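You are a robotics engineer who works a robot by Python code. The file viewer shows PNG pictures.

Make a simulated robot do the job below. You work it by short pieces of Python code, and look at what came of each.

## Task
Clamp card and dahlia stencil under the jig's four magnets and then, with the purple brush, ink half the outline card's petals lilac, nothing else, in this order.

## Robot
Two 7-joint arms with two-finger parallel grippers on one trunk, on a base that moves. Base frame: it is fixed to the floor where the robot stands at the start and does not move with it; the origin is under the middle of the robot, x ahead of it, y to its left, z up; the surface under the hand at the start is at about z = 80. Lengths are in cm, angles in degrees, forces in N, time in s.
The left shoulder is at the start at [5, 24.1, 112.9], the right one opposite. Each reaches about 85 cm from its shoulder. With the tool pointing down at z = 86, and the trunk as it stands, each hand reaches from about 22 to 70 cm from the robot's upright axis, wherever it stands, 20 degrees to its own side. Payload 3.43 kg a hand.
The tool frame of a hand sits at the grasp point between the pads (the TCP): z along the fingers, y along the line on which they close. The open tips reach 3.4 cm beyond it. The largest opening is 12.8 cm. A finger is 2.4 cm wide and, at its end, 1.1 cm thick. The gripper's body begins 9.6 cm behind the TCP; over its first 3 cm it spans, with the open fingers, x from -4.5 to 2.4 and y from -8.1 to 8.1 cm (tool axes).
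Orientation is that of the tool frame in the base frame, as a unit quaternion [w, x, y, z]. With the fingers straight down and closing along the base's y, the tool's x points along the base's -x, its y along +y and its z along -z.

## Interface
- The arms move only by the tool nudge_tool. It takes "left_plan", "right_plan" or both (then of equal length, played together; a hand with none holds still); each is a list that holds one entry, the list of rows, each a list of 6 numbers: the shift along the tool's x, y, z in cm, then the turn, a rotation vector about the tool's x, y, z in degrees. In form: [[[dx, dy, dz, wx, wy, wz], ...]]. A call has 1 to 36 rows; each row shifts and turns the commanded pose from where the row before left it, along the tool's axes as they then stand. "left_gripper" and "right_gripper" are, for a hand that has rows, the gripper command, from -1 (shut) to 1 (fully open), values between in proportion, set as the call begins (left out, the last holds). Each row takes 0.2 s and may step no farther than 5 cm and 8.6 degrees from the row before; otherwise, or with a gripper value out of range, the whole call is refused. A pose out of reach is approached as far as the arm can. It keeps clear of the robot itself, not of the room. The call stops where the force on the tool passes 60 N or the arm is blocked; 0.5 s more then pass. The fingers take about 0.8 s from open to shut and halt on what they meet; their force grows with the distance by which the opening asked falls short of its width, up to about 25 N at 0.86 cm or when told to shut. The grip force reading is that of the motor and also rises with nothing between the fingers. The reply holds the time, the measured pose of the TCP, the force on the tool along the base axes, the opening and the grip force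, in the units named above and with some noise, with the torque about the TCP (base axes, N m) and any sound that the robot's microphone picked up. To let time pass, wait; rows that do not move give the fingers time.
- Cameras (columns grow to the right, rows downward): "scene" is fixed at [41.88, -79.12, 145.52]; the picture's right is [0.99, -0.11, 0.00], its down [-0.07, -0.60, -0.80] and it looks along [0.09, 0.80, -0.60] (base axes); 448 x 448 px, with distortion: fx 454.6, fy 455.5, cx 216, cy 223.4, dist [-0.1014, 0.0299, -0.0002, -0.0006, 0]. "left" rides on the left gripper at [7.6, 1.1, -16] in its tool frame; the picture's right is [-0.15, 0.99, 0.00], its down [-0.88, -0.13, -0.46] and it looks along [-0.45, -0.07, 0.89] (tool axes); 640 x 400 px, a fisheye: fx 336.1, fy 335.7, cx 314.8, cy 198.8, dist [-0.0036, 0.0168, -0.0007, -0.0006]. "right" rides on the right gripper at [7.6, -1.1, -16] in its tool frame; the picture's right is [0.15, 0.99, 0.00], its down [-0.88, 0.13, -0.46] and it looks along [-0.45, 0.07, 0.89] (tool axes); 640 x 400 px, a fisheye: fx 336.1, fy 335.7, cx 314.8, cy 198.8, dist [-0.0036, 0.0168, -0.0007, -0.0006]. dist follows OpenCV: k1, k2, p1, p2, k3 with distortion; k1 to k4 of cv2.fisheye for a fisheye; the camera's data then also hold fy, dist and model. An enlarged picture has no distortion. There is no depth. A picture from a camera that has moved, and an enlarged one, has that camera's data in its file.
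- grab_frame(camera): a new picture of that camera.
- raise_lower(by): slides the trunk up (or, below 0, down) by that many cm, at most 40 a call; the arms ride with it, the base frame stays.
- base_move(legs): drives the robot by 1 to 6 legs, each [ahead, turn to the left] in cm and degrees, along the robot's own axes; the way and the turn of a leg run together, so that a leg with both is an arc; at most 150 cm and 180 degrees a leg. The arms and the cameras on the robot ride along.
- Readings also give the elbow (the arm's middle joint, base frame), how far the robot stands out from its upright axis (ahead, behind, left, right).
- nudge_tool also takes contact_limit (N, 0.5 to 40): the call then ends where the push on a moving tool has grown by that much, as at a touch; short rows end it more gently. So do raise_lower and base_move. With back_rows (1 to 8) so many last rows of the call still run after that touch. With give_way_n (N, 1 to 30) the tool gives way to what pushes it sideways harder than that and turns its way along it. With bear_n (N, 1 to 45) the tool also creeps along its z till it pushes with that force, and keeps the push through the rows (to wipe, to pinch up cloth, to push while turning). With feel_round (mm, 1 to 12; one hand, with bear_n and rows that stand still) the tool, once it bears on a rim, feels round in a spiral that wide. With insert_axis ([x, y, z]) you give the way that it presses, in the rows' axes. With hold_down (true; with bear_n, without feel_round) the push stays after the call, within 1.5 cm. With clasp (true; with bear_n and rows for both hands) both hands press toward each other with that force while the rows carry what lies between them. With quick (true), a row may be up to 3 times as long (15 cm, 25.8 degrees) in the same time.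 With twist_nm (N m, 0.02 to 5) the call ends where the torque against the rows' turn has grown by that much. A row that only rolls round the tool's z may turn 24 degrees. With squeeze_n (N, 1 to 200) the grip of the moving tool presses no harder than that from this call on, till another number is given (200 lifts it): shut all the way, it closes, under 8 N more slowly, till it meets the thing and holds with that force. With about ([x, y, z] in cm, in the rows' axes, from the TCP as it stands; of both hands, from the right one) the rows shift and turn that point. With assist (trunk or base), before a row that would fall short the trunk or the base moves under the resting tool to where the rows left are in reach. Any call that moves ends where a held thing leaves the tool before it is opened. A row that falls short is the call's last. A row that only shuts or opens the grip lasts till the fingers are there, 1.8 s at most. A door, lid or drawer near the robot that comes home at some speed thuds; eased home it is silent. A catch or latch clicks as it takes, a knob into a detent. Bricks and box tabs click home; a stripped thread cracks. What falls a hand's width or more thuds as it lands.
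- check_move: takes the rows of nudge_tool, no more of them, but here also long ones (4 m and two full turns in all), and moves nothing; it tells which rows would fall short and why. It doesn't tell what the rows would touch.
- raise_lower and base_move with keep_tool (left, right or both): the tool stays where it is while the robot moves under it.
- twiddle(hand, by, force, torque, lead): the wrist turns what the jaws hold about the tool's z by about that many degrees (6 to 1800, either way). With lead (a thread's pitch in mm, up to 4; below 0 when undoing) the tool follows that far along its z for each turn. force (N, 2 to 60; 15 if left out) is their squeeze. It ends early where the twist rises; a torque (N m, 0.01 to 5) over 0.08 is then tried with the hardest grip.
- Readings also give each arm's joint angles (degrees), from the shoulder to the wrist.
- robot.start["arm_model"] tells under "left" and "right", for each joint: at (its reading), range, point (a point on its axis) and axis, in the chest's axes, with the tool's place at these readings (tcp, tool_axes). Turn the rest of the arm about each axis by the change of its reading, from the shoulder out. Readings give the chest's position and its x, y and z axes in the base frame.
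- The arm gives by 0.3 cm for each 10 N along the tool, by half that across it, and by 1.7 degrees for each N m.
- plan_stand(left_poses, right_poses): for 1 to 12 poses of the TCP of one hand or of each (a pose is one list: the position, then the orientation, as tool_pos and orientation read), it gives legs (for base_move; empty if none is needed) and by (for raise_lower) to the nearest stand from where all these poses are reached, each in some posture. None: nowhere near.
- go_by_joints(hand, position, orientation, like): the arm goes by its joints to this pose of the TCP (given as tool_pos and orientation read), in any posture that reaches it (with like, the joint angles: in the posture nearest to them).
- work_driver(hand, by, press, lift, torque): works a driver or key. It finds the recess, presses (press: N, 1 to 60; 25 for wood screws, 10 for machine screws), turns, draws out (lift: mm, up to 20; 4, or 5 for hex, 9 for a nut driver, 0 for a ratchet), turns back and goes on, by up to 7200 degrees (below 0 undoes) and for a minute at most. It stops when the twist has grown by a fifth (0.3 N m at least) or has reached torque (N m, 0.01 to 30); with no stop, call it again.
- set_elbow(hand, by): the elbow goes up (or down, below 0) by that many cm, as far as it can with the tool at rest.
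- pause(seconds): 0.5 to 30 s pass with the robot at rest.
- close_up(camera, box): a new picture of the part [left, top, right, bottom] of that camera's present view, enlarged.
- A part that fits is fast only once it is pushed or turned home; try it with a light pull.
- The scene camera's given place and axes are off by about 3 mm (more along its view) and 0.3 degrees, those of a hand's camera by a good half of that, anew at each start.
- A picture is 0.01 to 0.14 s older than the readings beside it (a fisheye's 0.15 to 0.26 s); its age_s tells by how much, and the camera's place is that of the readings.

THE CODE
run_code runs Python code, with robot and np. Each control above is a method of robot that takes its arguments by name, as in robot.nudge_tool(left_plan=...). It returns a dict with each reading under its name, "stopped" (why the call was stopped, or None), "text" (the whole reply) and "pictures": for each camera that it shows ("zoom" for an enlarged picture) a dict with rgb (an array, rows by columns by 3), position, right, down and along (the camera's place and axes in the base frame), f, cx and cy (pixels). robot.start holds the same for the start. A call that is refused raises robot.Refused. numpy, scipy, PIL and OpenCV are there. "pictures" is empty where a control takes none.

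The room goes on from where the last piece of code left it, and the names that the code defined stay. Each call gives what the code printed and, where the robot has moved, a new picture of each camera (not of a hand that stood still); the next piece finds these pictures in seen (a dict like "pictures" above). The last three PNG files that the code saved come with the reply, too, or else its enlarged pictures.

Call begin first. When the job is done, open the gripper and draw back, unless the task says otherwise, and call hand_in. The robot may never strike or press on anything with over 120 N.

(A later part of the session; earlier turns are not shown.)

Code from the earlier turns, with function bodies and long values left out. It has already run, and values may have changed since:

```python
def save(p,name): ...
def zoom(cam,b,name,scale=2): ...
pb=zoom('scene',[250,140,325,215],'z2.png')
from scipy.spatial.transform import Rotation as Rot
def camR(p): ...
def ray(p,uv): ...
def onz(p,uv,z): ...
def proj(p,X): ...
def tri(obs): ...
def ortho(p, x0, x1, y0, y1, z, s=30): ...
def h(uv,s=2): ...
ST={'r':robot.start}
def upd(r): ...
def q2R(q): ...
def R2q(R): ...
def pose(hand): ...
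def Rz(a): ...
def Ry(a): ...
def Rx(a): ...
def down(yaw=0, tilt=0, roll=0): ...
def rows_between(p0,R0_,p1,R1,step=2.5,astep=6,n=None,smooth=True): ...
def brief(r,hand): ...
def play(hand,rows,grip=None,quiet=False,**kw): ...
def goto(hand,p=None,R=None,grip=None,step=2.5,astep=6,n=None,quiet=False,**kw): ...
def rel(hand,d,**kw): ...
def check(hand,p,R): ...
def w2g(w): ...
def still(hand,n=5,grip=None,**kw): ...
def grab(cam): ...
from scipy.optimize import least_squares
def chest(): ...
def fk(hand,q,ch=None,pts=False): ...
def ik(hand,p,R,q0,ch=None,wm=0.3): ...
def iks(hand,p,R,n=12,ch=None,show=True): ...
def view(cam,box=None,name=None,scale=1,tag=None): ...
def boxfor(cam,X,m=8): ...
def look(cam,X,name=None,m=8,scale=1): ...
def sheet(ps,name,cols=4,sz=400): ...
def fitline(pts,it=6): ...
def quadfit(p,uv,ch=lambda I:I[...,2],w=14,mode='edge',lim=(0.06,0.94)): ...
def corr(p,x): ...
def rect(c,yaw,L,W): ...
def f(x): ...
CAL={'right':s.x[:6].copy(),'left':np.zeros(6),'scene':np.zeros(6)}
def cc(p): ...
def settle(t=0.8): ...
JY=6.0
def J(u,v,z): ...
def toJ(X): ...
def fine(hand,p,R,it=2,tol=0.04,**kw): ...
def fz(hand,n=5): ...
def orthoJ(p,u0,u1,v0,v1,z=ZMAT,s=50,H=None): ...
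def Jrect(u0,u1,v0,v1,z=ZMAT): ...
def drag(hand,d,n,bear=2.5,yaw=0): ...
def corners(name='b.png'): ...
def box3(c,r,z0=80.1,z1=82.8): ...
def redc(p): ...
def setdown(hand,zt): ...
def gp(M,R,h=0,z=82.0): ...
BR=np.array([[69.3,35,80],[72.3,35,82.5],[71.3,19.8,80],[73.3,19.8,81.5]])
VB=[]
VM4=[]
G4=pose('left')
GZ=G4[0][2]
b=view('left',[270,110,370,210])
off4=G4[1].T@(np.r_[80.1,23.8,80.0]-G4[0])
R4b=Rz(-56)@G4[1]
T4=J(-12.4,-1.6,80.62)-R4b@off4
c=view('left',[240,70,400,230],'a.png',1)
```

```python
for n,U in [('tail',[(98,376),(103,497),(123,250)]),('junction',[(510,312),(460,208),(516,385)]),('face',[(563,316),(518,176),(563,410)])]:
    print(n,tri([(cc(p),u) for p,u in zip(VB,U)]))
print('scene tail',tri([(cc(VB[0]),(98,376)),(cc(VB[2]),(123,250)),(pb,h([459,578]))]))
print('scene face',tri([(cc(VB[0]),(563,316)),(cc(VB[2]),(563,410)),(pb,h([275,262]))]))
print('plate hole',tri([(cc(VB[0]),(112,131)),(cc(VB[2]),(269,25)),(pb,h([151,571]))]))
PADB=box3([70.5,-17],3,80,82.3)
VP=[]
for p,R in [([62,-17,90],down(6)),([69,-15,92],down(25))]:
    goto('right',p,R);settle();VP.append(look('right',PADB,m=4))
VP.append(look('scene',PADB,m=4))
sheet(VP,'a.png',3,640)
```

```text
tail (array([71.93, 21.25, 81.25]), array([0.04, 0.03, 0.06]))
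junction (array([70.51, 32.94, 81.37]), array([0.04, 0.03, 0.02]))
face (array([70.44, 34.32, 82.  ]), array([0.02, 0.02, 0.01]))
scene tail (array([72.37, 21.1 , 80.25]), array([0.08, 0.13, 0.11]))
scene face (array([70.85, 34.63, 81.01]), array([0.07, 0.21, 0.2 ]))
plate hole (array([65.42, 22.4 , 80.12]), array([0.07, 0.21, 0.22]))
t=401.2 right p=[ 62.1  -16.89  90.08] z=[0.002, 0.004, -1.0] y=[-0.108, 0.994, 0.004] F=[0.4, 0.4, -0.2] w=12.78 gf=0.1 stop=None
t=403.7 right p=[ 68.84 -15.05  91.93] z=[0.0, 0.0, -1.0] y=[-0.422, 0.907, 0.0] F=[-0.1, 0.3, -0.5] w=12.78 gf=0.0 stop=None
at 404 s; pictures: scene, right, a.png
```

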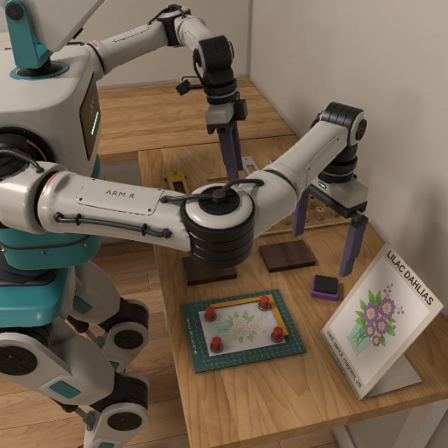

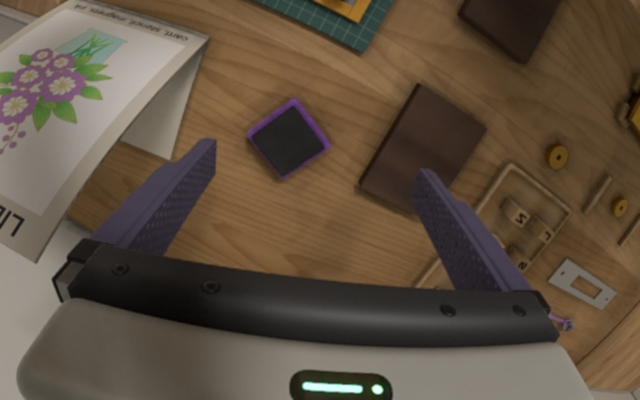

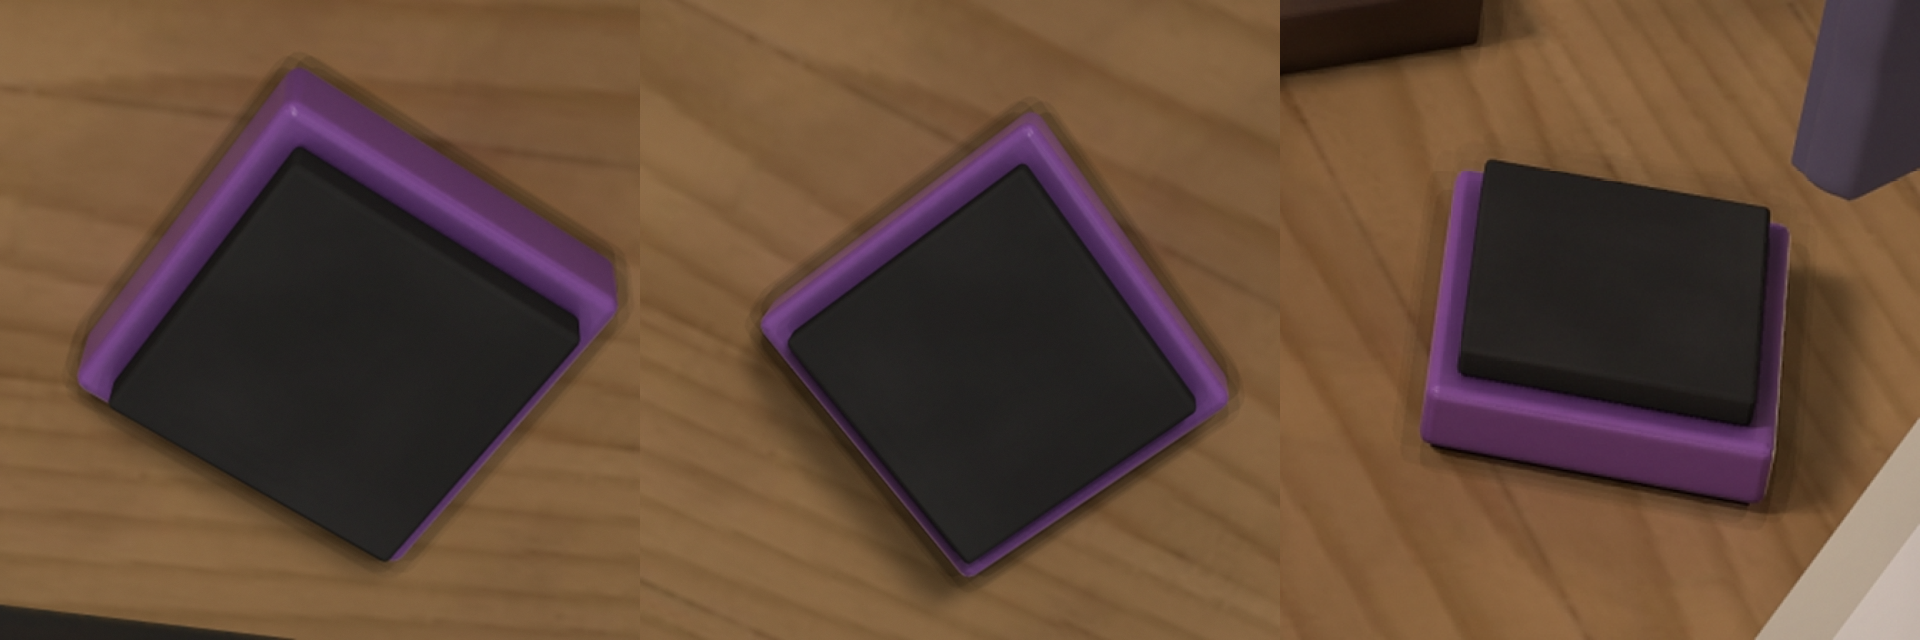

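```python
PC=[]
for U in [[(580,340),(1196-640,404),(1769-1280,209)],[(390,561),(970-640,563),(1754-1280,403)],[(108,403),(788-640,344),(1460-1280,352)]]:
    pass
A=[tri([(cc(VP[0]),a),(cc(VP[1]),b)]) for a,b in [((580,340),(556,406)),((390,561),(330,563)),((108,403),(148,344))]]
for a in A: print(a)
print('pad centre',(A[0][0]+A[2][0])/2)
goto('right',[58,-24,100],down(-20))
def Rfrom(x,z):
    z=np.array(z,float)/np.linalg.norm(z); x=np.array(x,float); x=x-z*(x@z); x/=np.linalg.norm(x); return np.array([x,np.cross(z,x),z]).T
def track(hand,q,poses,n=6):
    p0,R0_=fk(hand,q); mm=999; em=0
    for p1,R1 in poses:
        rv=Rot.from_matrix(R0_.T@R1).as_rotvec()
        for s_ in np.linspace(0,1,n+1)[1:]:
            q,e,m=ik(hand,p0+(p1-p0)*s_,R0_@Rot.from_rotvec(rv*s_).as_matrix(),q); mm=min(mm,m); em=max(em,e)
        p0,R0_=p1,R1
    return q,round(em,2),round(mm),round(m)
qL,_,_,_=track('left',np.array(ST['r']['left_joint angles']),[(np.array([71.5,23.5,95]),down(97))]);print(qL)
qR,_,_,_=track('right',np.array(ST['r']['right_joint angles']),[(np.array([54,-28,100]),down(-95))]);print(qR)
H=np.array([56,0,106.])
for th in (-60,0,45,90,135,180):
    a=np.array([np.cos(np.radians(th)),0,np.sin(np.radians(th))]); n=np.array([0,1.,0])
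    RL=Rfrom(-a,-n);RR=Rfrom(a,n)
    l=track('left',qL,[(H+2.7*n,RL)]); r_=track('right',qR,[(H-2.7*n,RR)])
    print(th,l[0].round(0),l[1:],r_[0].round(0),r_[1:])
```

```text
(array([ 69.08, -14.16,  82.23]), array([0.03, 0.03]))
(array([ 73.17, -15.67,  82.05]), array([0.02, 0.02]))
(array([ 71.65, -19.73,  81.97]), array([0.04, 0.04]))
pad centre [ 70.36 -16.94  82.1 ]
t=406.7 right p=[ 58.27 -23.95 100.34] z=[-0.0, -0.002, -1.0] y=[0.341, 0.94, -0.002] F=[-0.3, -0.6, 0.0] w=12.78 gf=0.1 stop=None
[ 102.08   29.61 -102.65   63.06  -77.67   88.93  -50.87]
[ 115.72   59.63 -102.17  110.85  -74.41   94.96  -34.45]
-60 [ 38.  40. -34. 108. -53.  53. -90.] (np.float64(0.0), 34, 36) [ 55.  52. -59. 108. -28.  42.  72.] (np.float64(0.0), 14, 36)
0 [  29.   25.  -17.  108.  -69.   68. -141.] (np.float64(0.0), 30, 31) [ 48.  49. -50. 108. -36.  45.  18.] (np.float64(0.0), 22, 36)
45 [  27.    1.    3.  112.  -90.   93. -172.] (np.float64(2.76), 0, 0) [ 48.  49. -50. 108. -37.  45. -26.] (np.float64(0.0), 24, 36)
90 [ 65.  55. -72. 108. -16.  39.  92.] (np.float64(1.99), 0, 36) [ 44.  47. -44. 108. -42.  47. -67.] (np.float64(0.0), 27, 36)
135 [ 51.  50. -54. 108. -33.  43.  61.] (np.float64(0.01), 9, 36) [  34.   37.  -28.  108.  -58.   57. -102.] (np.float64(0.0), 25, 36)
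180 [ 49.  49. -50. 108. -37.  45.  19.] (np.float64(0.0), 21, 36) [  29.   25.  -16.  108.  -69.   68. -141.] (np.float64(0.0), 16, 31)
at 407 s; pictures: scene, right
```

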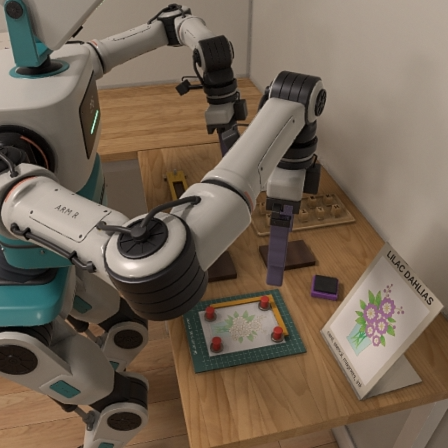

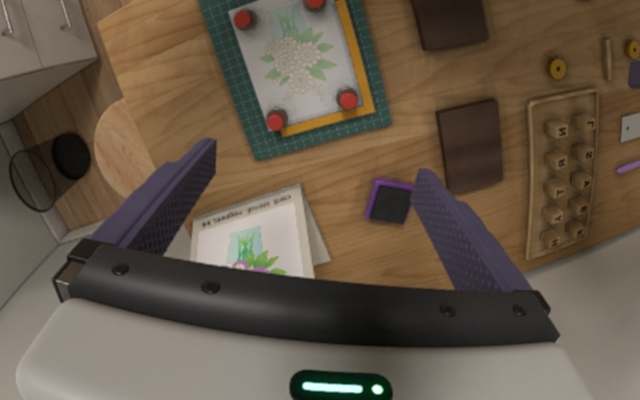

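```python
PAD=np.array([70.4,-16.95])
goto('left',[60,27,93],down(6,35),grip=w2g(6)); settle(); print(ST['r']['left_joint angles'],ST['r']['left_elbow'])
VB.append(look('left',BR,m=10))
goto('left',[71.5,25,93],down(50,0))
goto('left',[71.5,25,91],down(97,0)); settle(); print(ST['r']['left_joint angles'],ST['r']['left_elbow'])
VB.append(look('left',BR,m=10))
sheet(VB[3:],'a.png',2,960)
```

```text
t=409.2 left p=[60.12 26.98 92.9 ] z=[0.57, 0.058, -0.819] y=[-0.102, 0.995, -0.001] F=[-0.3, 0.1, 0.2] w=5.98 gf=0.0 stop=None
[94.5, 66.4, -97.0, 131.1, -124.4, 76.1, -104.4] [31.82, 51.4, 113.98]
t=412.9 left p=[71.56 25.05 93.11] z=[-0.004, -0.002, -1.0] y=[-0.765, 0.644, 0.002] F=[0.2, -0.8, -0.1] w=5.98 gf=0.1 stop=None
t=415.1 left p=[71.52 24.94 90.9 ] z=[0.0, -0.003, -1.0] y=[-0.992, -0.126, 0.0] F=[-0.2, -0.2, 0.6] w=5.98 gf=0.0 stop=None
[93.1, 32.5, -92.4, 64.2, -87.3, 90.5, -51.3] [44.97, 39.19, 114.17]
at 416 s; pictures: scene, left, a.png
```

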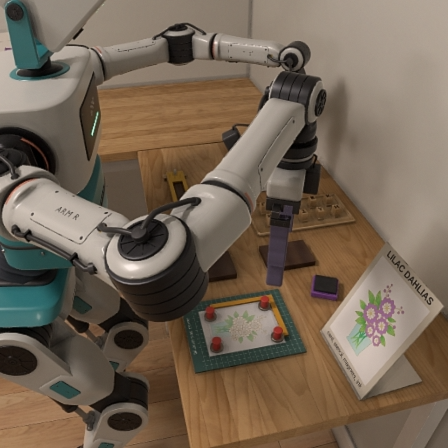

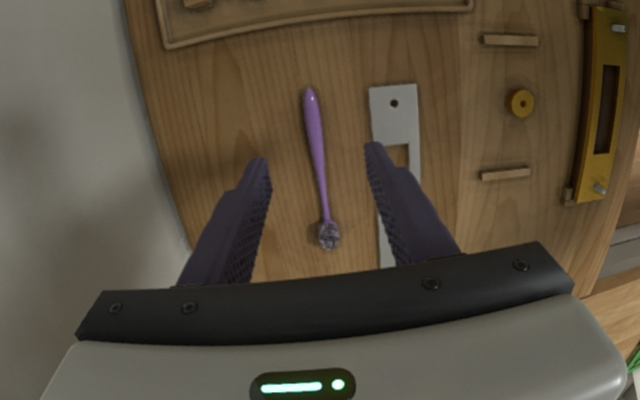

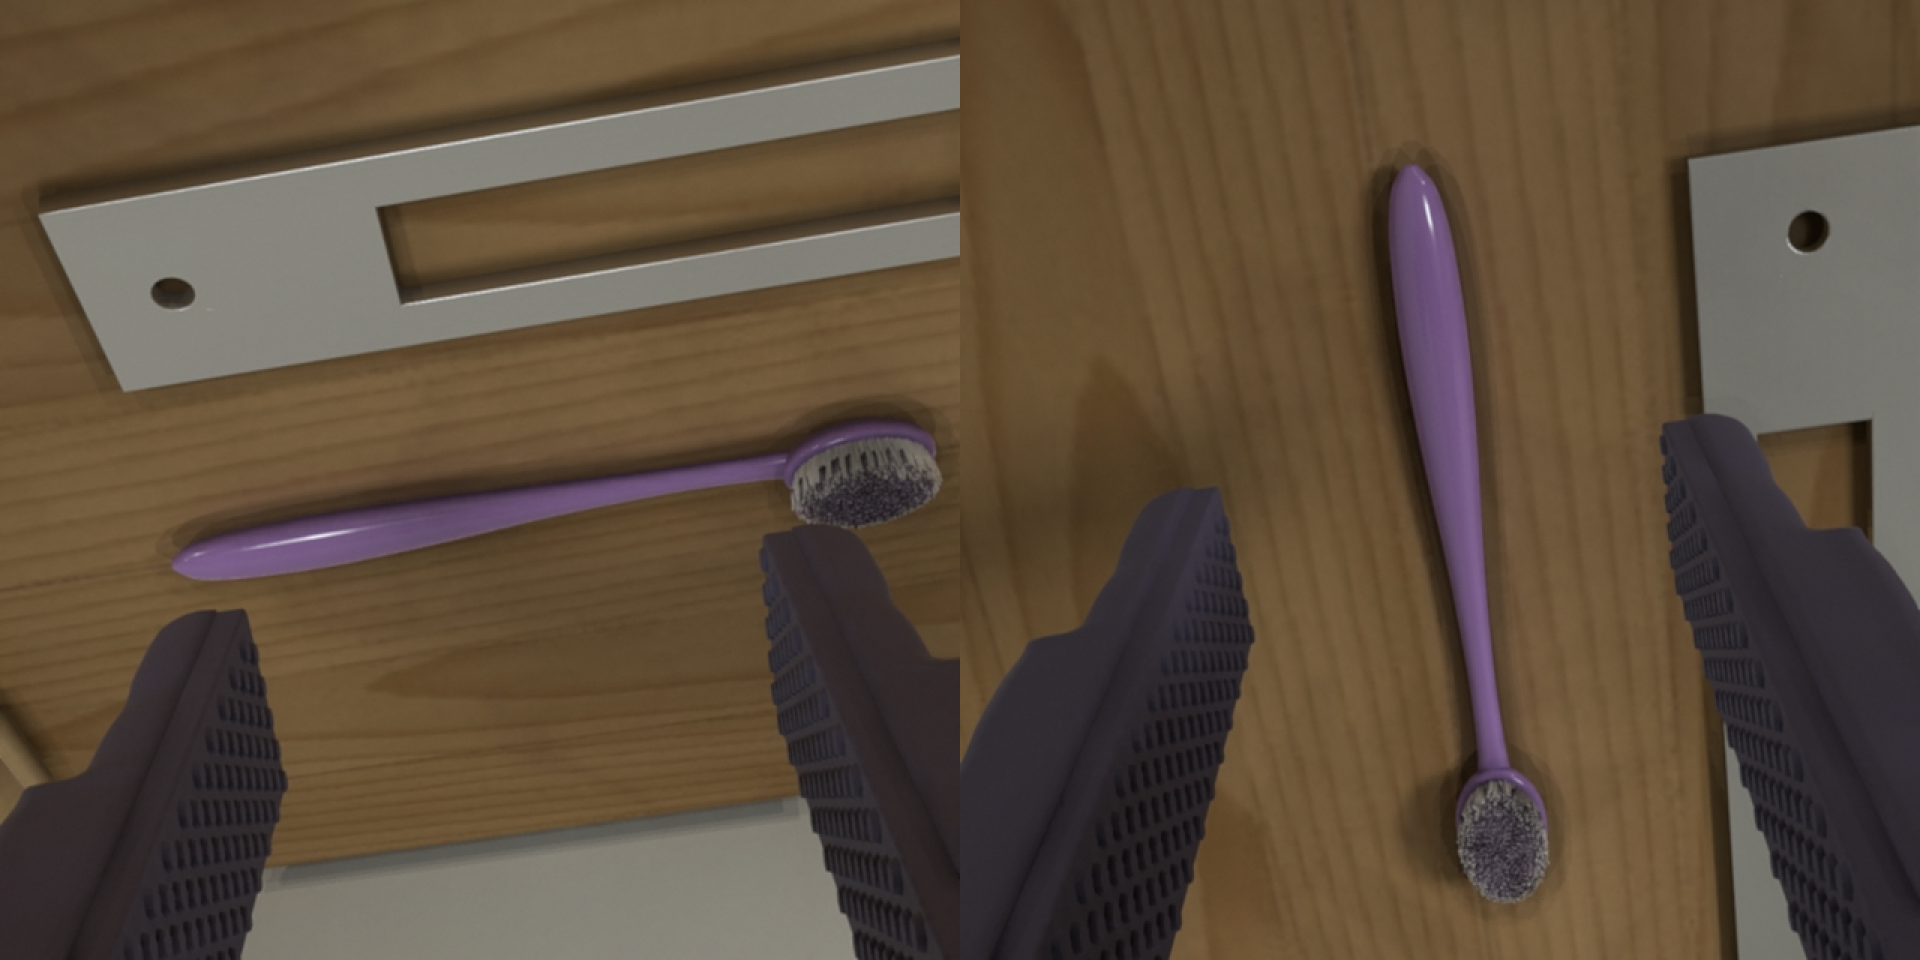

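```python
k=lambda x,y,o=0:((x-o+0.5)/1.5-0.5,(y+0.5)/1.5-0.5)
OB={'corner':{0:(77,214),2:(192,83),3:k(125,392),4:k(1689,158,960)},
'hole':{0:(112,131),2:(269,25),3:k(173,293),4:k(1808,231,960)},
'w1':{0:(252,147),1:(114,197),2:(386,116),3:k(402,304),4:k(1759,435,960)},
'w2':{0:(238,65),1:(54,129),2:(413,34),3:k(376,208),4:k(1872,419,960)},
'tail':{0:(98,376),1:(103,497),2:(123,250),3:k(172,566),4:k(1412,165,960)},
'junc':{0:(508,312),1:(458,209),2:(514,384),3:k(786,467),4:k(1493,766,960)},
'face':{0:(563,318),1:(518,177),2:(562,412),3:k(868,493),4:k(1503,856,960)}}
names=list(OB)
X0=np.concatenate([tri([(VB[i],u) for i,u in OB[n].items()])[0] for n in names])
def f2(x):
    e=[]
    for j,n in enumerate(names):
        X=x[6+3*j:9+3*j]
        for i,u in OB[n].items():
            q=corr(VB[i],x); e.append((proj(q,X)[0]-u)/q['f']*np.linalg.norm(X-q['position'])/(0.05 if j<4 else 0.1))
    return np.r_[np.concatenate(e),x[:3]/0.17,x[3:6]/0.2]
s2=least_squares(f2,np.r_[np.zeros(6),X0]);print(s2.x[:6],np.abs(s2.fun).mean())
for j,n in enumerate(names): print(n,s2.x[6+3*j:9+3*j])
CAL['left']=s2.x[:6].copy()
print(onz(cc(VM4[0]),redc(VM4[0]),81.6))
```

```text
[-0.11  0.1  -0.32  0.09 -0.09  0.19] 0.815614332775909
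corner [67.33 21.08 80.61]
hole [65.18 22.33 80.6 ]
w1 [65.75 26.01 80.68]
w2 [63.7  25.76 80.68]
tail [72.06 21.   80.84]
junc [70.73 33.   80.71]
face [70.6  34.42 81.68]
[[80.13 23.88 81.6 ]]
at 416 s; pictures: none, as the robot has not moved
```

```python
TAIL=np.array([72.06,21.0,80.55]); BA=np.array([-1.33,12,0]);BA/=np.linalg.norm(BA); BYAW=96.3
RB=down(BYAW); GB=TAIL+2.3*BA
still('left',4,grip=w2g(3.2))
fine('left',[GB[0],GB[1],86],RB,step=1,it=1)
fine('left',[GB[0],GB[1],84.1],RB,step=0.5,it=1)
r=play('left',[[0,0,0.06,0,0,0]]*18,contact_limit=2.5)
a=view('left',[220,70,420,270],'a.png',1.5)
```

```text
t=417.8 left p=[71.51 24.94 90.93] z=[0.001, -0.001, -1.0] y=[-0.992, -0.124, -0.001] F=[0.2, -0.9, -0.8] w=3.19 gf=0.0 stop=None
t=421.4 left p=[71.75 23.23 86.15] z=[-0.001, 0.001, -1.0] y=[-0.994, -0.107, 0.001] F=[-0.2, -0.4, 0.9] w=3.19 gf=0.1 stop=None
t=424.6 left p=[71.85 23.31 84.13] z=[0.006, -0.002, -1.0] y=[-0.993, -0.116, -0.005] F=[0.4, 0.2, 0.2] w=3.19 gf=0.0 stop=None
t=428.1 left p=[72.03 23.21 83.42] z=[0.006, -0.002, -1.0] y=[-0.993, -0.116, -0.005] F=[-1.0, 0.2, -0.1] w=3.19 gf=0.0 stop=stopped in row 15 (left hand): the force on the tool changed by as much as was asked; the commanded pose now lies on the row's line, as far along as the tool got
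at 428 s; pictures: scene, left, a.png
```

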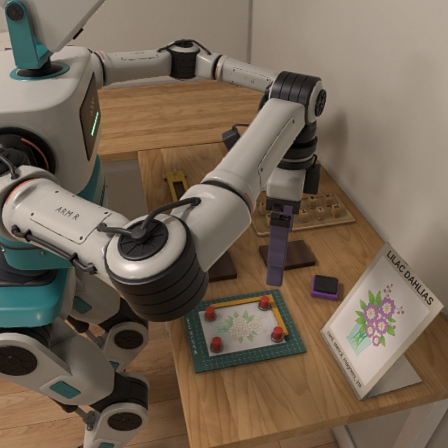

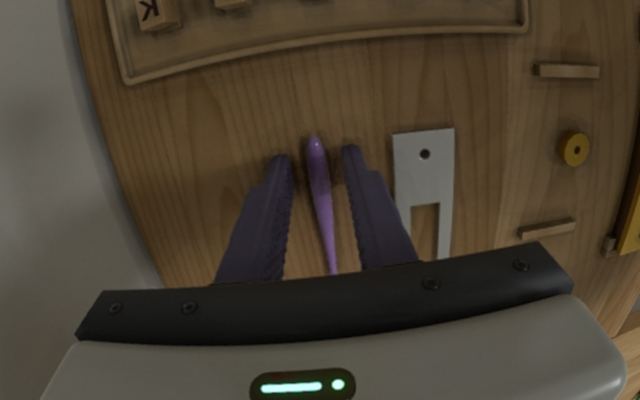

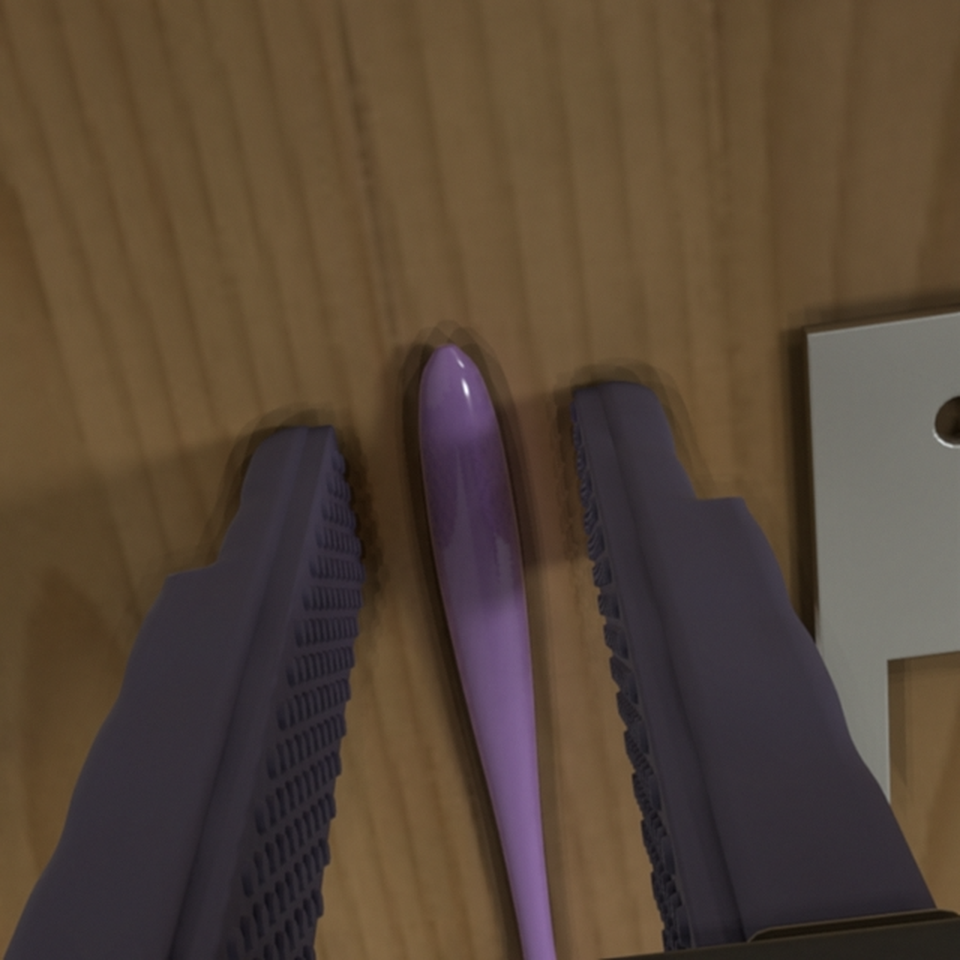

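```python
play('left',[[0,0,-0.06,0,0,0]])
r=still('left',8,grip=-1,squeeze_n=16)
GL=pose('left'); print(GL)
a=view('left',[220,70,420,270])
rel('left',[0,0,2],step=0.4);settle(0.6)
b=view('left',[220,70,420,270])
c=view('scene',[255,140,315,200])
sheet([a,b,c],'a.png',3,640)
```

```text
t=428.7 left p=[71.82 23.24 83.47] z=[0.008, 0.0, -1.0] y=[-0.993, -0.116, -0.008] F=[-0.6, -0.3, -1.0] w=3.19 gf=0.1 stop=None
t=431.5 left p=[71.92 23.29 83.44] z=[0.008, 0.0, -1.0] y=[-0.993, -0.116, -0.008] F=[0.0, -0.1, -0.1] w=1.12 gf=15.1 stop=None
(array([71.92, 23.29, 83.44]), array([[ 0.12, -0.99,  0.01],
       [-0.99, -0.12,  0.  ],
       [ 0.  , -0.01, -1.  ]]))
t=433.2 left p=[71.81 23.38 85.52] z=[0.009, -0.002, -1.0] y=[-0.993, -0.116, -0.008] F=[-0.2, 0.0, -0.5] w=1.12 gf=15.0 stop=None
at 434 s; pictures: scene, left, a.png
```

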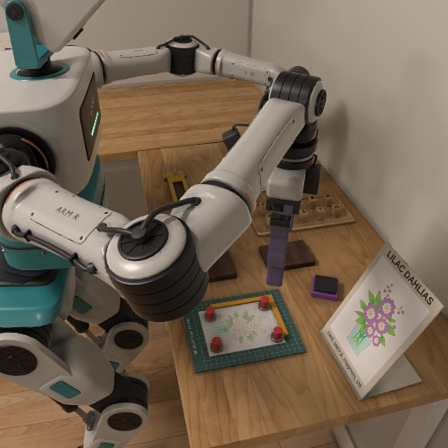

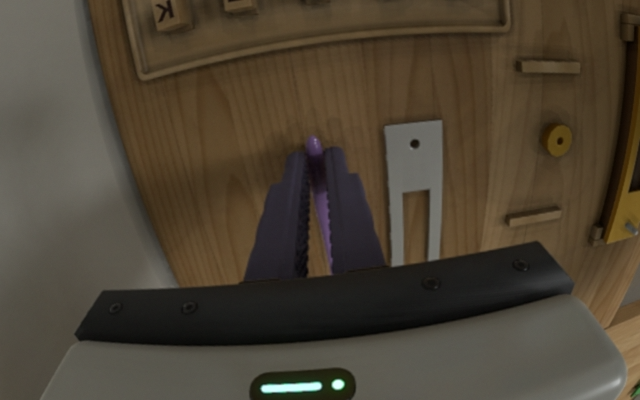

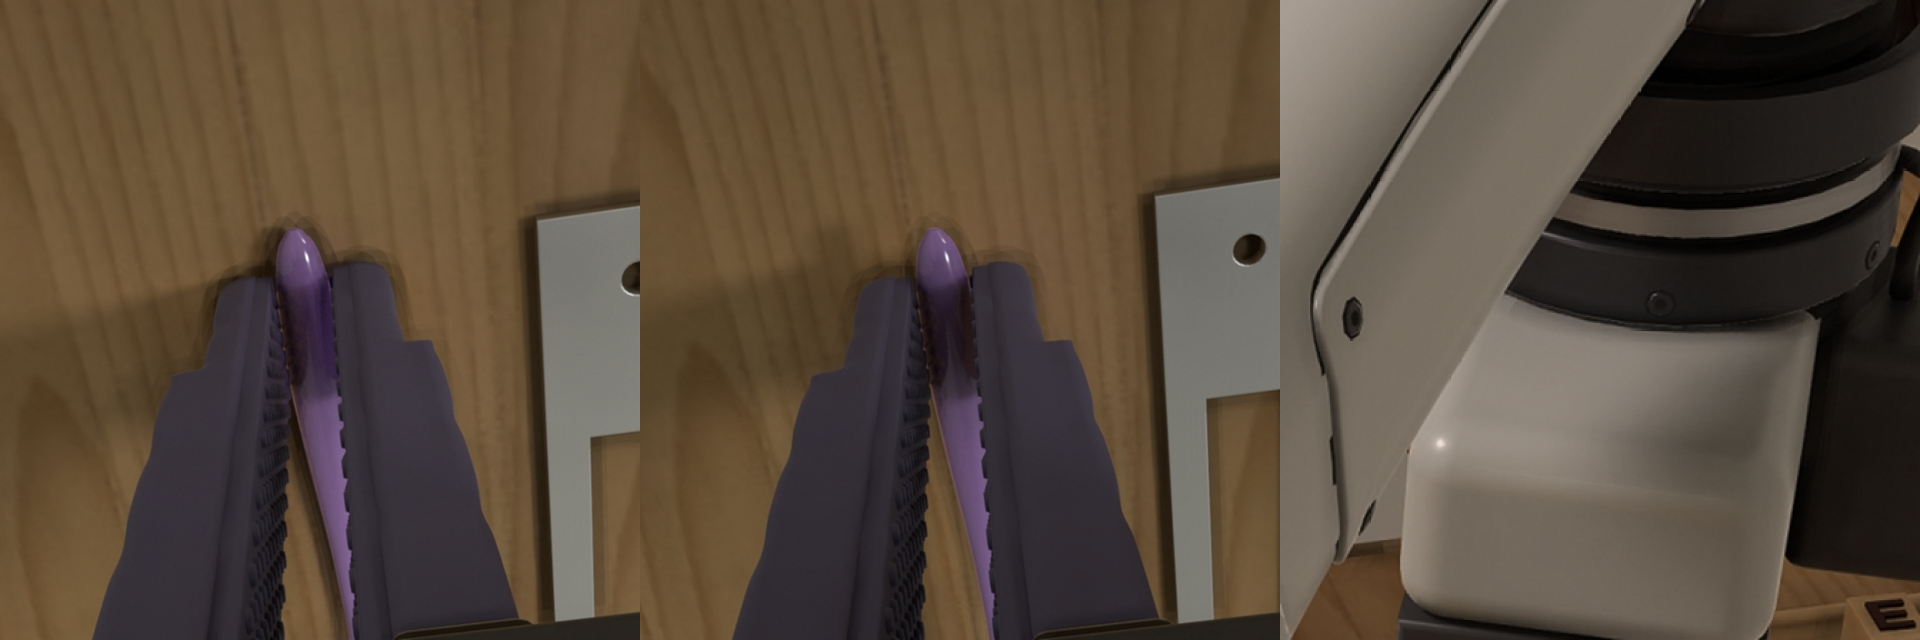

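```python
rel('left',[-1,0,10],step=1.5)
goto('left',[60,21,104],RB,step=2.5)
goto('right',[54,-26,106],down(-90),astep=7,grip=w2g(4))
print(ST['r']['right_joint angles'],ST['r']['right_elbow'],ST['r']['left_joint angles'],ST['r']['left_elbow'])
th=-15; a_=np.array([np.cos(np.radians(th)),0,np.sin(np.radians(th))]); n_=np.array([0,1.,0])
RLH=Rfrom(-a_,-n_);RRH=Rfrom(a_,n_)
PLH=np.array([53,3,111.])
check('left',PLH,RLH)
def partial(hand,p1,R1,k=3,**kw):
    p0,R0_=pose(hand); rv=Rot.from_matrix(R0_.T@R1).as_rotvec()
    for s_ in np.linspace(0,1,k+1)[1:]:
        r=goto(hand,p0+(np.array(p1)-p0)*s_,R0_@Rot.from_rotvec(rv*s_).as_matrix(),**kw)
        print('    ',r[hand+'_joint angles'],r[hand+'_elbow'],r['chest position'])
        if r['stopped'] or r[hand+'_elbow'][2]<93: print('halt');break
partial('left',PLH,RLH,4)
```

```text
t=436.0 left p=[70.78 23.45 95.44] z=[0.009, -0.002, -1.0] y=[-0.993, -0.116, -0.008] F=[0.6, -0.6, -0.8] w=1.12 gf=14.5 stop=None
t=438.1 left p=[ 59.96  20.85 104.07] z=[0.001, 0.001, -1.0] y=[-0.994, -0.107, -0.001] F=[-0.1, -0.7, -0.5] w=1.12 gf=14.7 stop=None
t=441.2 right p=[ 53.92 -25.98 105.94] z=[0.001, 0.001, -1.0] y=[1.0, -0.001, 0.001] F=[0.2, -0.4, -0.2] w=5.8 gf=0.0 stop=None
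[112.5, 54.9, -86.9, 106.2, -71.0, 106.6, -35.3] [35.91, -48.32, 120.19] [106.1, 41.2, -85.3, 92.9, -76.8, 104.6, -30.1] [41.71, 43.34, 119.72]
every row is in reach
t=443.0 left p=[ 58.42  16.55 105.9 ] z=[0.216, -0.347, -0.912] y=[-0.955, 0.118, -0.271] F=[0.6, -0.1, -1.0] w=1.12 gf=14.0 stop=None
     [100.8, 53.4, -75.4, 109.6, -76.0, 85.2, -40.3] [37.24, 48.11, 116.91] [12.78, -0.12, 112.74]
t=444.9 left p=[ 56.48  11.86 107.52] z=[0.3, -0.673, -0.676] y=[-0.787, 0.226, -0.574] F=[-0.5, 0.6, -0.6] w=1.12 gf=15.2 stop=None
     [89.3, 63.7, -68.4, 121.2, -73.1, 60.8, -58.8] [32.9, 51.2, 113.77] [12.73, -0.06, 113.27]
t=446.6 left p=[ 54.83   7.42 109.2 ] z=[0.221, -0.913, -0.342] y=[-0.534, 0.18, -0.826] F=[0.5, -0.3, -0.8] w=1.12 gf=14.3 stop=None
     [72.1, 66.3, -60.9, 123.6, -57.7, 40.1, -93.9] [31.54, 51.65, 109.71] [12.75, 0.03, 113.19]
t=448.3 left p=[ 52.9    2.91 110.98] z=[-0.003, -1.0, -0.001] y=[-0.258, 0.002, -0.966] F=[-0.2, 0.4, -0.5] w=1.12 gf=14.6 stop=None
     [52.9, 54.0, -48.3, 117.0, -36.8, 40.9, -136.9] [33.67, 48.01, 102.07] [12.8, -0.08, 112.99]
at 448 s; pictures: scene, right, left
```

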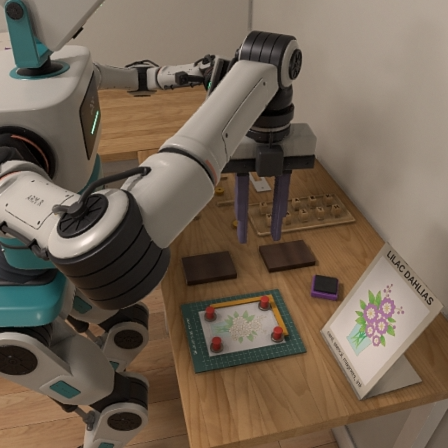

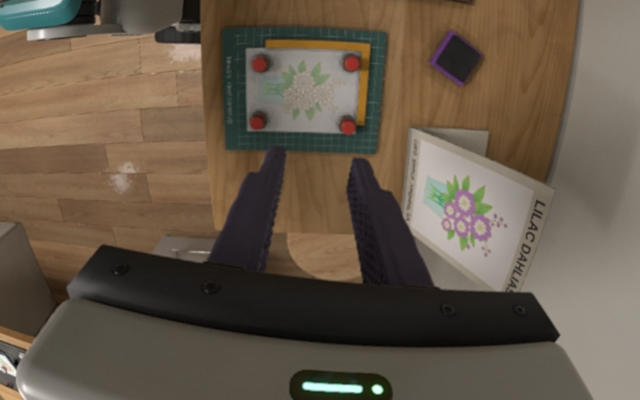

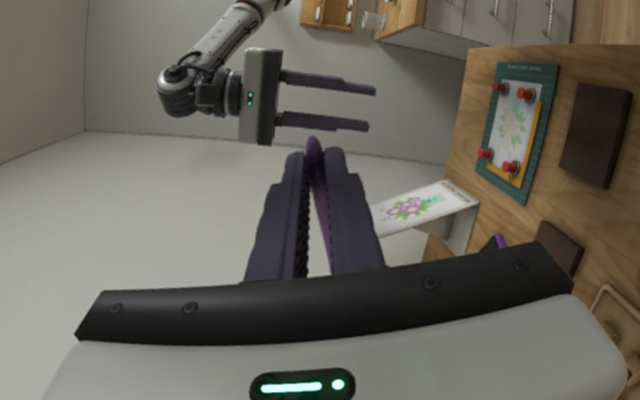

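```python
pL,RL_=pose('left'); PH=pL+RL_@[-3.05,0,2.92]
PRH=PH-3.0*n_
check('right',PRH-9*n_,RRH)
partial('right',PRH-9*n_,RRH,4)
settle()
pL,RL_=pose('left')
BRH=np.array([pL+RL_@v for v in ([2.6,0,2.9],[-12.5,1.2,2.9],[-12.5,-1.2,2.9])])
HV=[look('right',BRH,'a.png',m=10,scale=1.5),look('scene',BRH,'b.png',m=10,scale=2)]
```

```text
every row is in reach
t=450.2 right p=[ 54.39 -22.53 107.06] z=[-0.288, 0.318, -0.903] y=[0.881, -0.282, -0.38] F=[-0.3, 0.1, -0.6] w=4.0 gf=0.0 stop=None
     [107.2, 50.7, -86.4, 88.5, -52.7, 106.4, -22.3] [38.13, -46.58, 119.28] [12.8, -0.07, 112.99]
t=452.3 right p=[ 54.94 -19.17 108.  ] z=[-0.387, 0.651, -0.653] y=[0.56, -0.397, -0.727] F=[-0.9, -0.1, -0.4] w=4.0 gf=0.0 stop=None
     [101.7, 52.5, -88.3, 82.2, -34.4, 98.1, -7.4] [37.72, -47.55, 116.85] [12.75, -0.05, 112.84]
t=454.3 right p=[ 55.28 -15.22 109.21] z=[-0.283, 0.905, -0.316] y=[0.138, -0.288, -0.948] F=[0.0, 0.2, 0.0] w=4.0 gf=0.0 stop=None
     [92.9, 59.7, -87.3, 89.5, -18.4, 79.9, 6.5] [35.24, -49.82, 114.06] [12.75, -0.04, 112.84]
t=456.1 right p=[ 55.77 -12.13 110.04] z=[-0.001, 1.0, 0.0] y=[-0.265, -0.0, -0.964] F=[-0.3, 0.7, 0.0] w=4.0 gf=0.1 stop=None
     [82.8, 68.7, -86.2, 105.7, -1.8, 53.2, 12.8] [30.96, -51.98, 111.19] [12.74, -0.05, 112.84]
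at 457 s; pictures: scene, right, a.png, b.png
```

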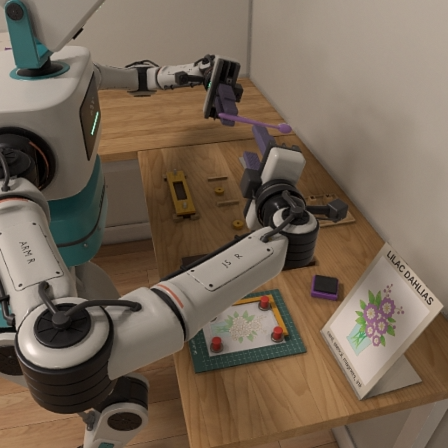

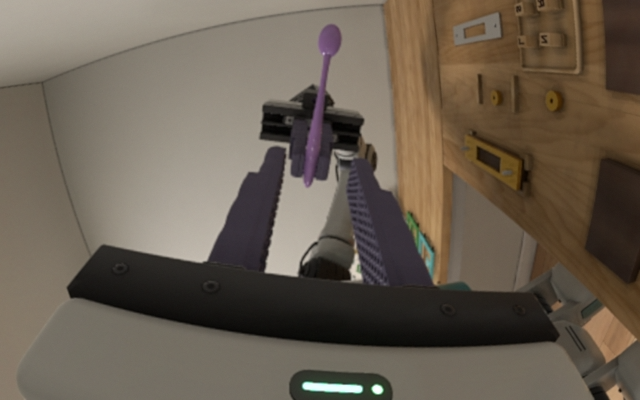

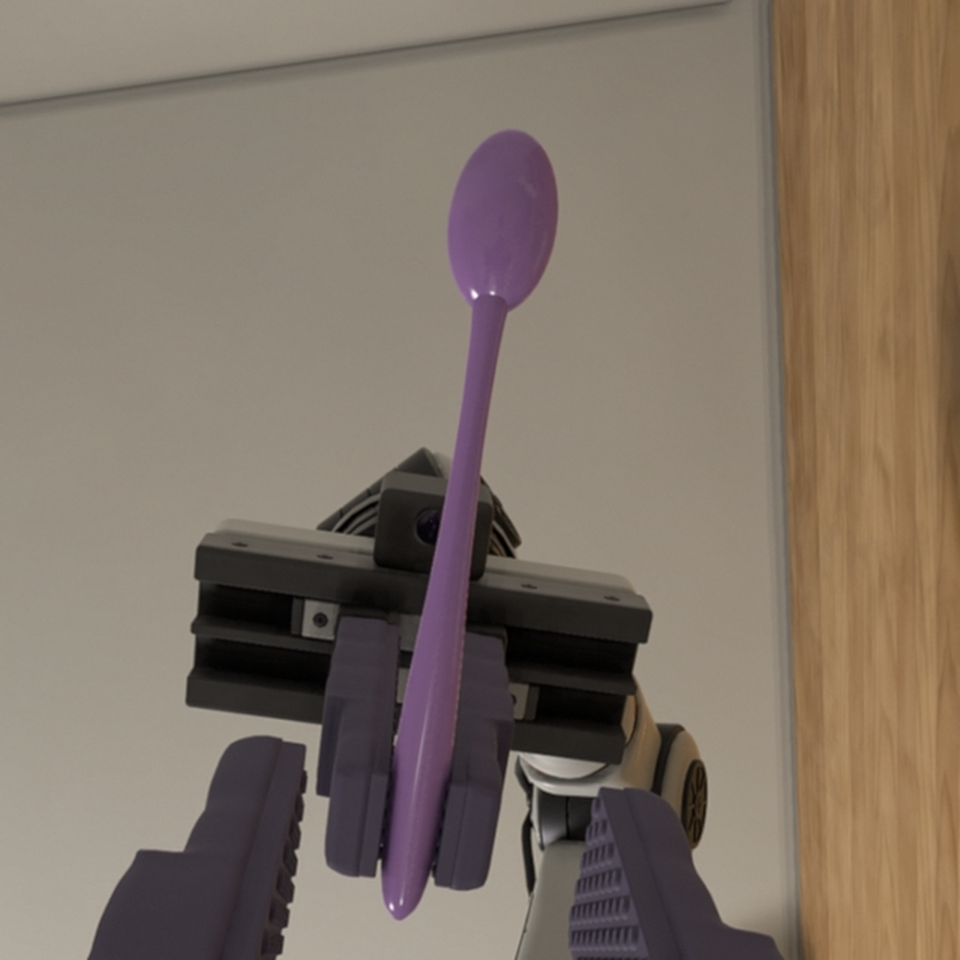

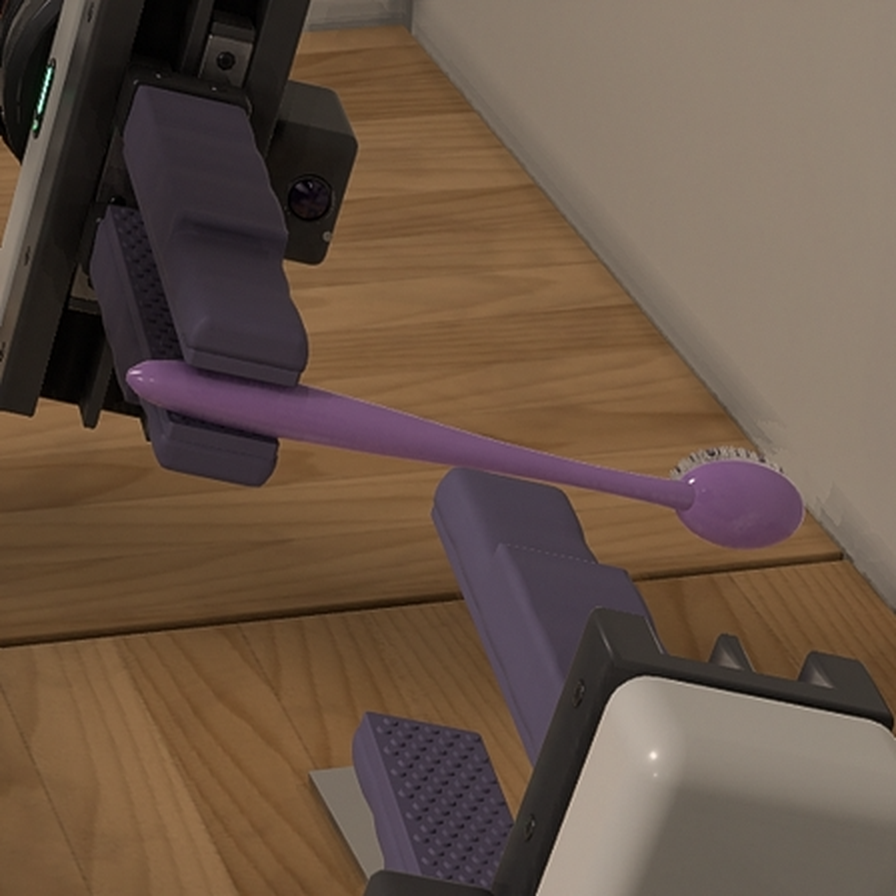

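```python
s_=RRH[:,1]
PN=pL+RL_@[-8.0,0,2.92]
HV=[HV[0]]
for d in (5,-5):
    goto('right',PN-9*n_+d*s_-2*a_,RRH); settle()
    HV.append(look('right',BRH,m=10))
sheet(HV[1:],'a.png',2,960)
```

```text
t=458.3 right p=[ 57.62  -8.9  104.64] z=[0.002, 1.0, 0.005] y=[-0.259, 0.006, -0.966] F=[-0.1, -0.5, 0.7] w=4.0 gf=0.0 stop=None
t=460.9 right p=[ 60.    -9.18 114.19] z=[0.0, 1.0, 0.0] y=[-0.258, 0.0, -0.966] F=[-0.1, 0.2, -0.3] w=4.0 gf=0.1 stop=None
at 462 s; pictures: scene, right, a.png
```

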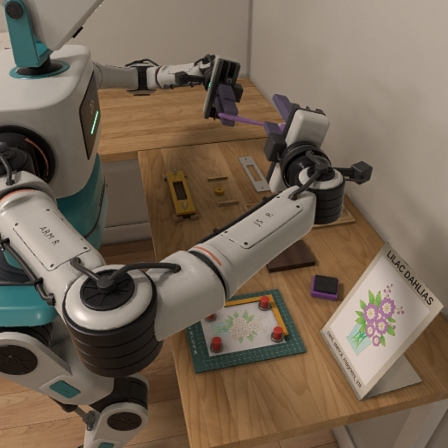

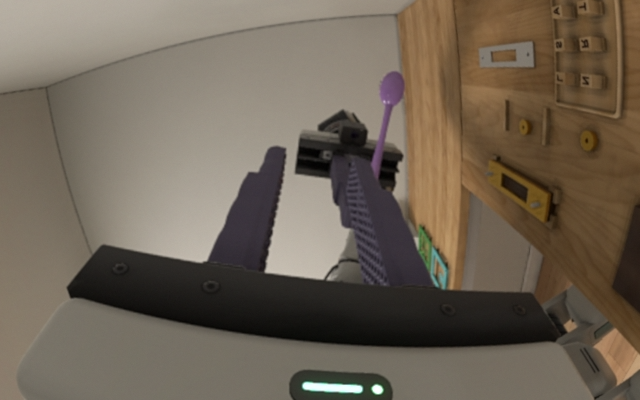

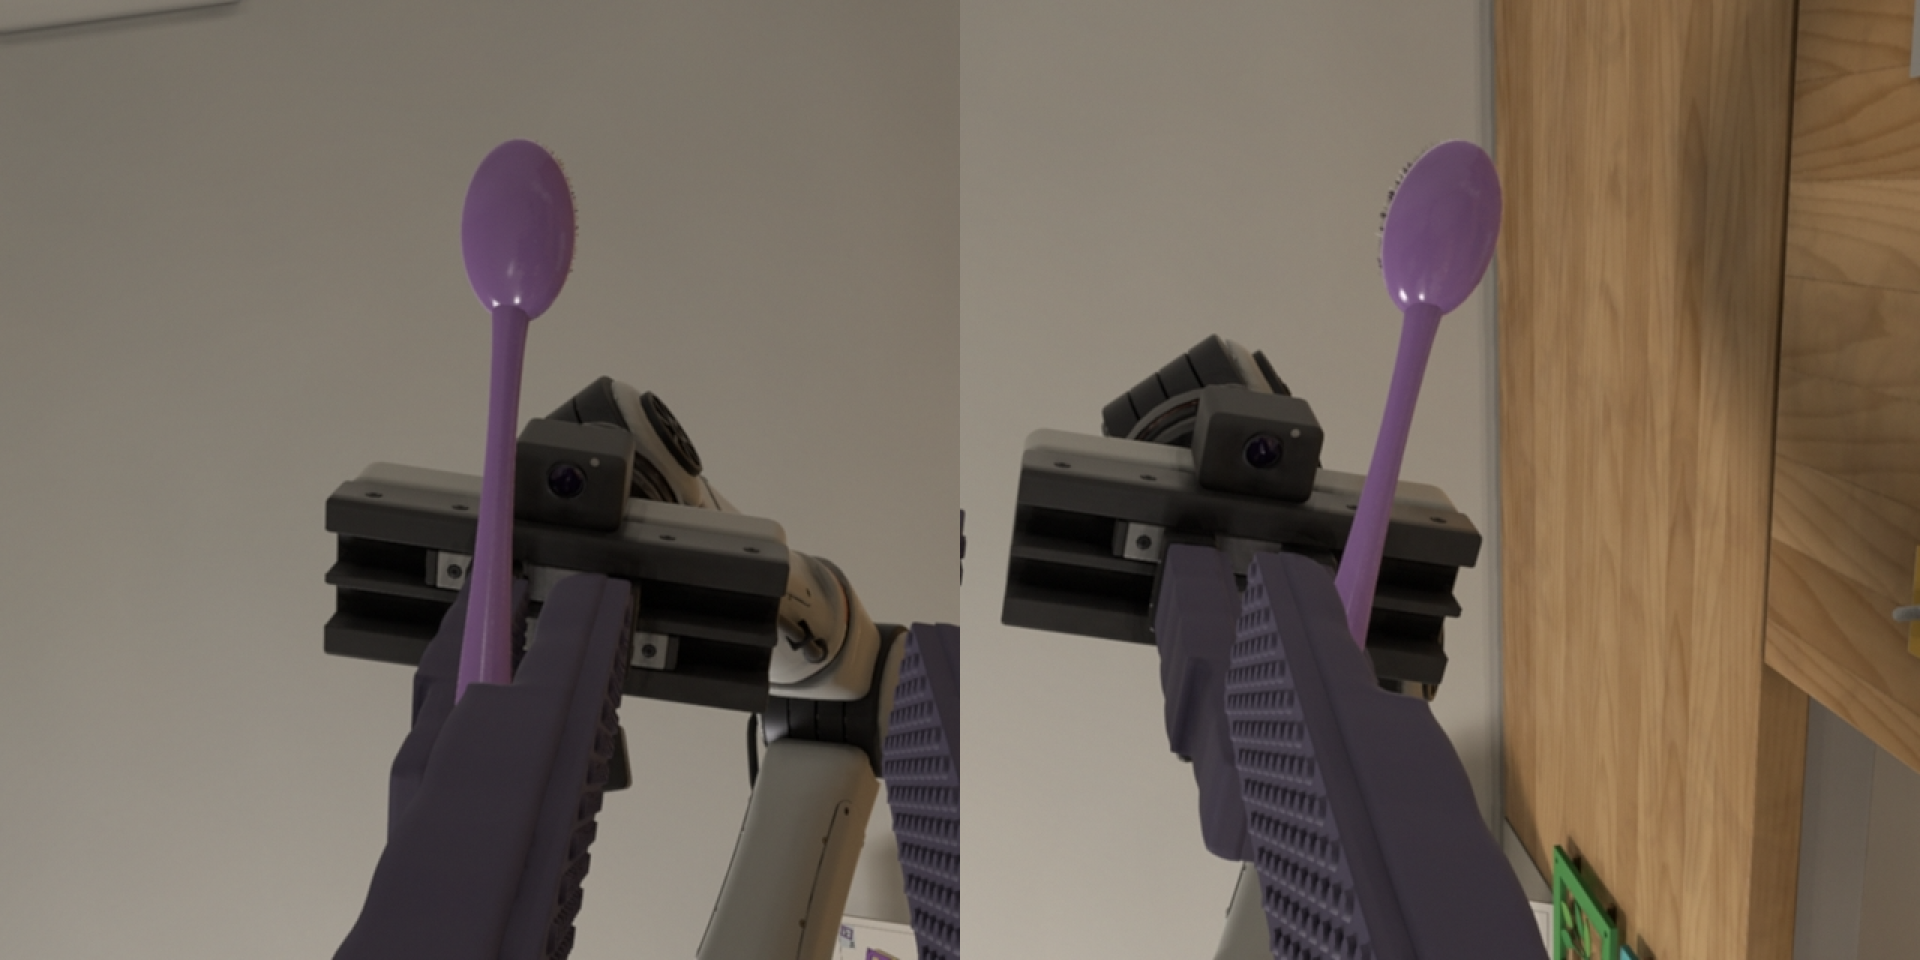

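```python
pL,RL_=pose('left')
tip,e=tri([(cc(HV[0]),k(512,129)),(cc(HV[1]),k(520,139)),(cc(HV[2]),k(1461,141,960))]);print('tip',RL_.T@(tip-pL),e)
jn,e=tri([(cc(HV[0]),k(489,303)),(cc(HV[1]),k(511,313)),(cc(HV[2]),k(1423,311,960))]);print('junc',RL_.T@(jn-pL),e)
def centerline(p,y0,y1,x0):
    I=np.asarray(p['rgb']).astype(float); g=(I[...,0]+I[...,2])/2-I[...,1]; pts=[]; 
    for y in range(y0,y1,3):
        row=g[y]>16; xs=np.where(row)[0]; xs=xs[np.abs(xs-x0)<30]
        if len(xs)>5: x0=(xs.min()+xs.max())/2; pts.append((x0,y,xs.max()-xs.min()+1))
    return np.array(pts)
N=[];D=[]
for p,(y0,y1,x0) in zip(HV,[(210,440,326),(215,380,340),(215,360,308)]):
    c=centerline(p,y0,y1,x0); print(c[::5,2]); l,_=fitline(c[:,:2]); ya,yb=y0,y1
    uv=[(-(l[1]*y+l[2])/l[0],y) for y in (ya,yb)]; d=ray(cc(p),uv); n=np.cross(*d); n/=np.linalg.norm(n)
    N.append(RL_.T@n); D.append(n@(cc(p)['position']-pL))
N=np.array(N);D=np.array(D)
for x in (-4,-6,-8,-9.7):
    yz=np.linalg.lstsq(N[:,1:],D-N[:,0]*x,rcond=None)[0]; print(x,yz,(N[:,1:]@yz+N[:,0]*x-D).round(3))
print('tail',RL_.T@(tri([(cc(HV[0]),k(399,919)),(cc(view('left')),(314,136))])[0]-pL))
```

```text
tip [-12.58  -0.03   2.94] [0.11 0.04 0.09]
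junc [-9.86 -0.    3.  ] [0.11 0.03 0.09]
[23. 21. 20. 18. 18. 18. 18. 19. 21. 22. 24. 25. 27. 28. 30. 32.]
[23. 21. 19. 18. 18. 18. 19. 20. 21. 21. 23.]
[24. 21. 20. 20. 18. 19. 19. 21. 22. 24.]
-4 [-0.07  2.94] [ 0.1  -0.05 -0.05]
-6 [-0.05  2.95] [ 0.1  -0.05 -0.05]
-8 [-0.02  2.97] [ 0.1  -0.05 -0.05]
-9.7 [-0.    2.98] [ 0.1  -0.06 -0.05]
tail [ 2.26 -0.03  2.92]
at 462 s; pictures: none, as the robot has not moved
```

```python
PN=pL+RL_@[-8.1,0,2.96]
RRH=RL_@Ry(180); n_=RRH[:,2]
goto('right',PN-7*n_,RRH,grip=w2g(3))
fine('right',PN-4.5*n_,RRH,step=0.6,it=1)
fine('right',PN-2.95*n_,RRH,step=0.4,it=2)
pR,RR_=pose('right'); pL,RL_=pose('left'); print('neck in right frame',RR_.T@(pL+RL_@[-8.1,0,2.96]-pR))
a=view('right',[230,60,410,240]); b=look('scene',BRH,m=10); c=view('left',[250,120,410,280])
sheet([a,b,c],'a.png',3,640)
```

```text
t=463.1 right p=[ 60.76  -7.09 108.85] z=[0.008, 1.0, 0.007] y=[-0.259, 0.009, -0.966] F=[0.0, -0.9, -0.5] w=3.0 gf=0.0 stop=None
t=466.4 right p=[ 60.65  -4.63 108.98] z=[0.008, 1.0, -0.001] y=[-0.261, 0.001, -0.965] F=[-0.3, -0.3, 0.0] w=3.0 gf=0.0 stop=None
t=470.7 right p=[ 60.6   -2.87 108.68] z=[0.008, 1.0, 0.005] y=[-0.259, 0.007, -0.966] F=[0.0, 0.1, -1.0] w=3.0 gf=0.0 stop=None
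neck in right frame [ 0.05 -0.18  2.81]
at 471 s; pictures: scene, right, a.png
```

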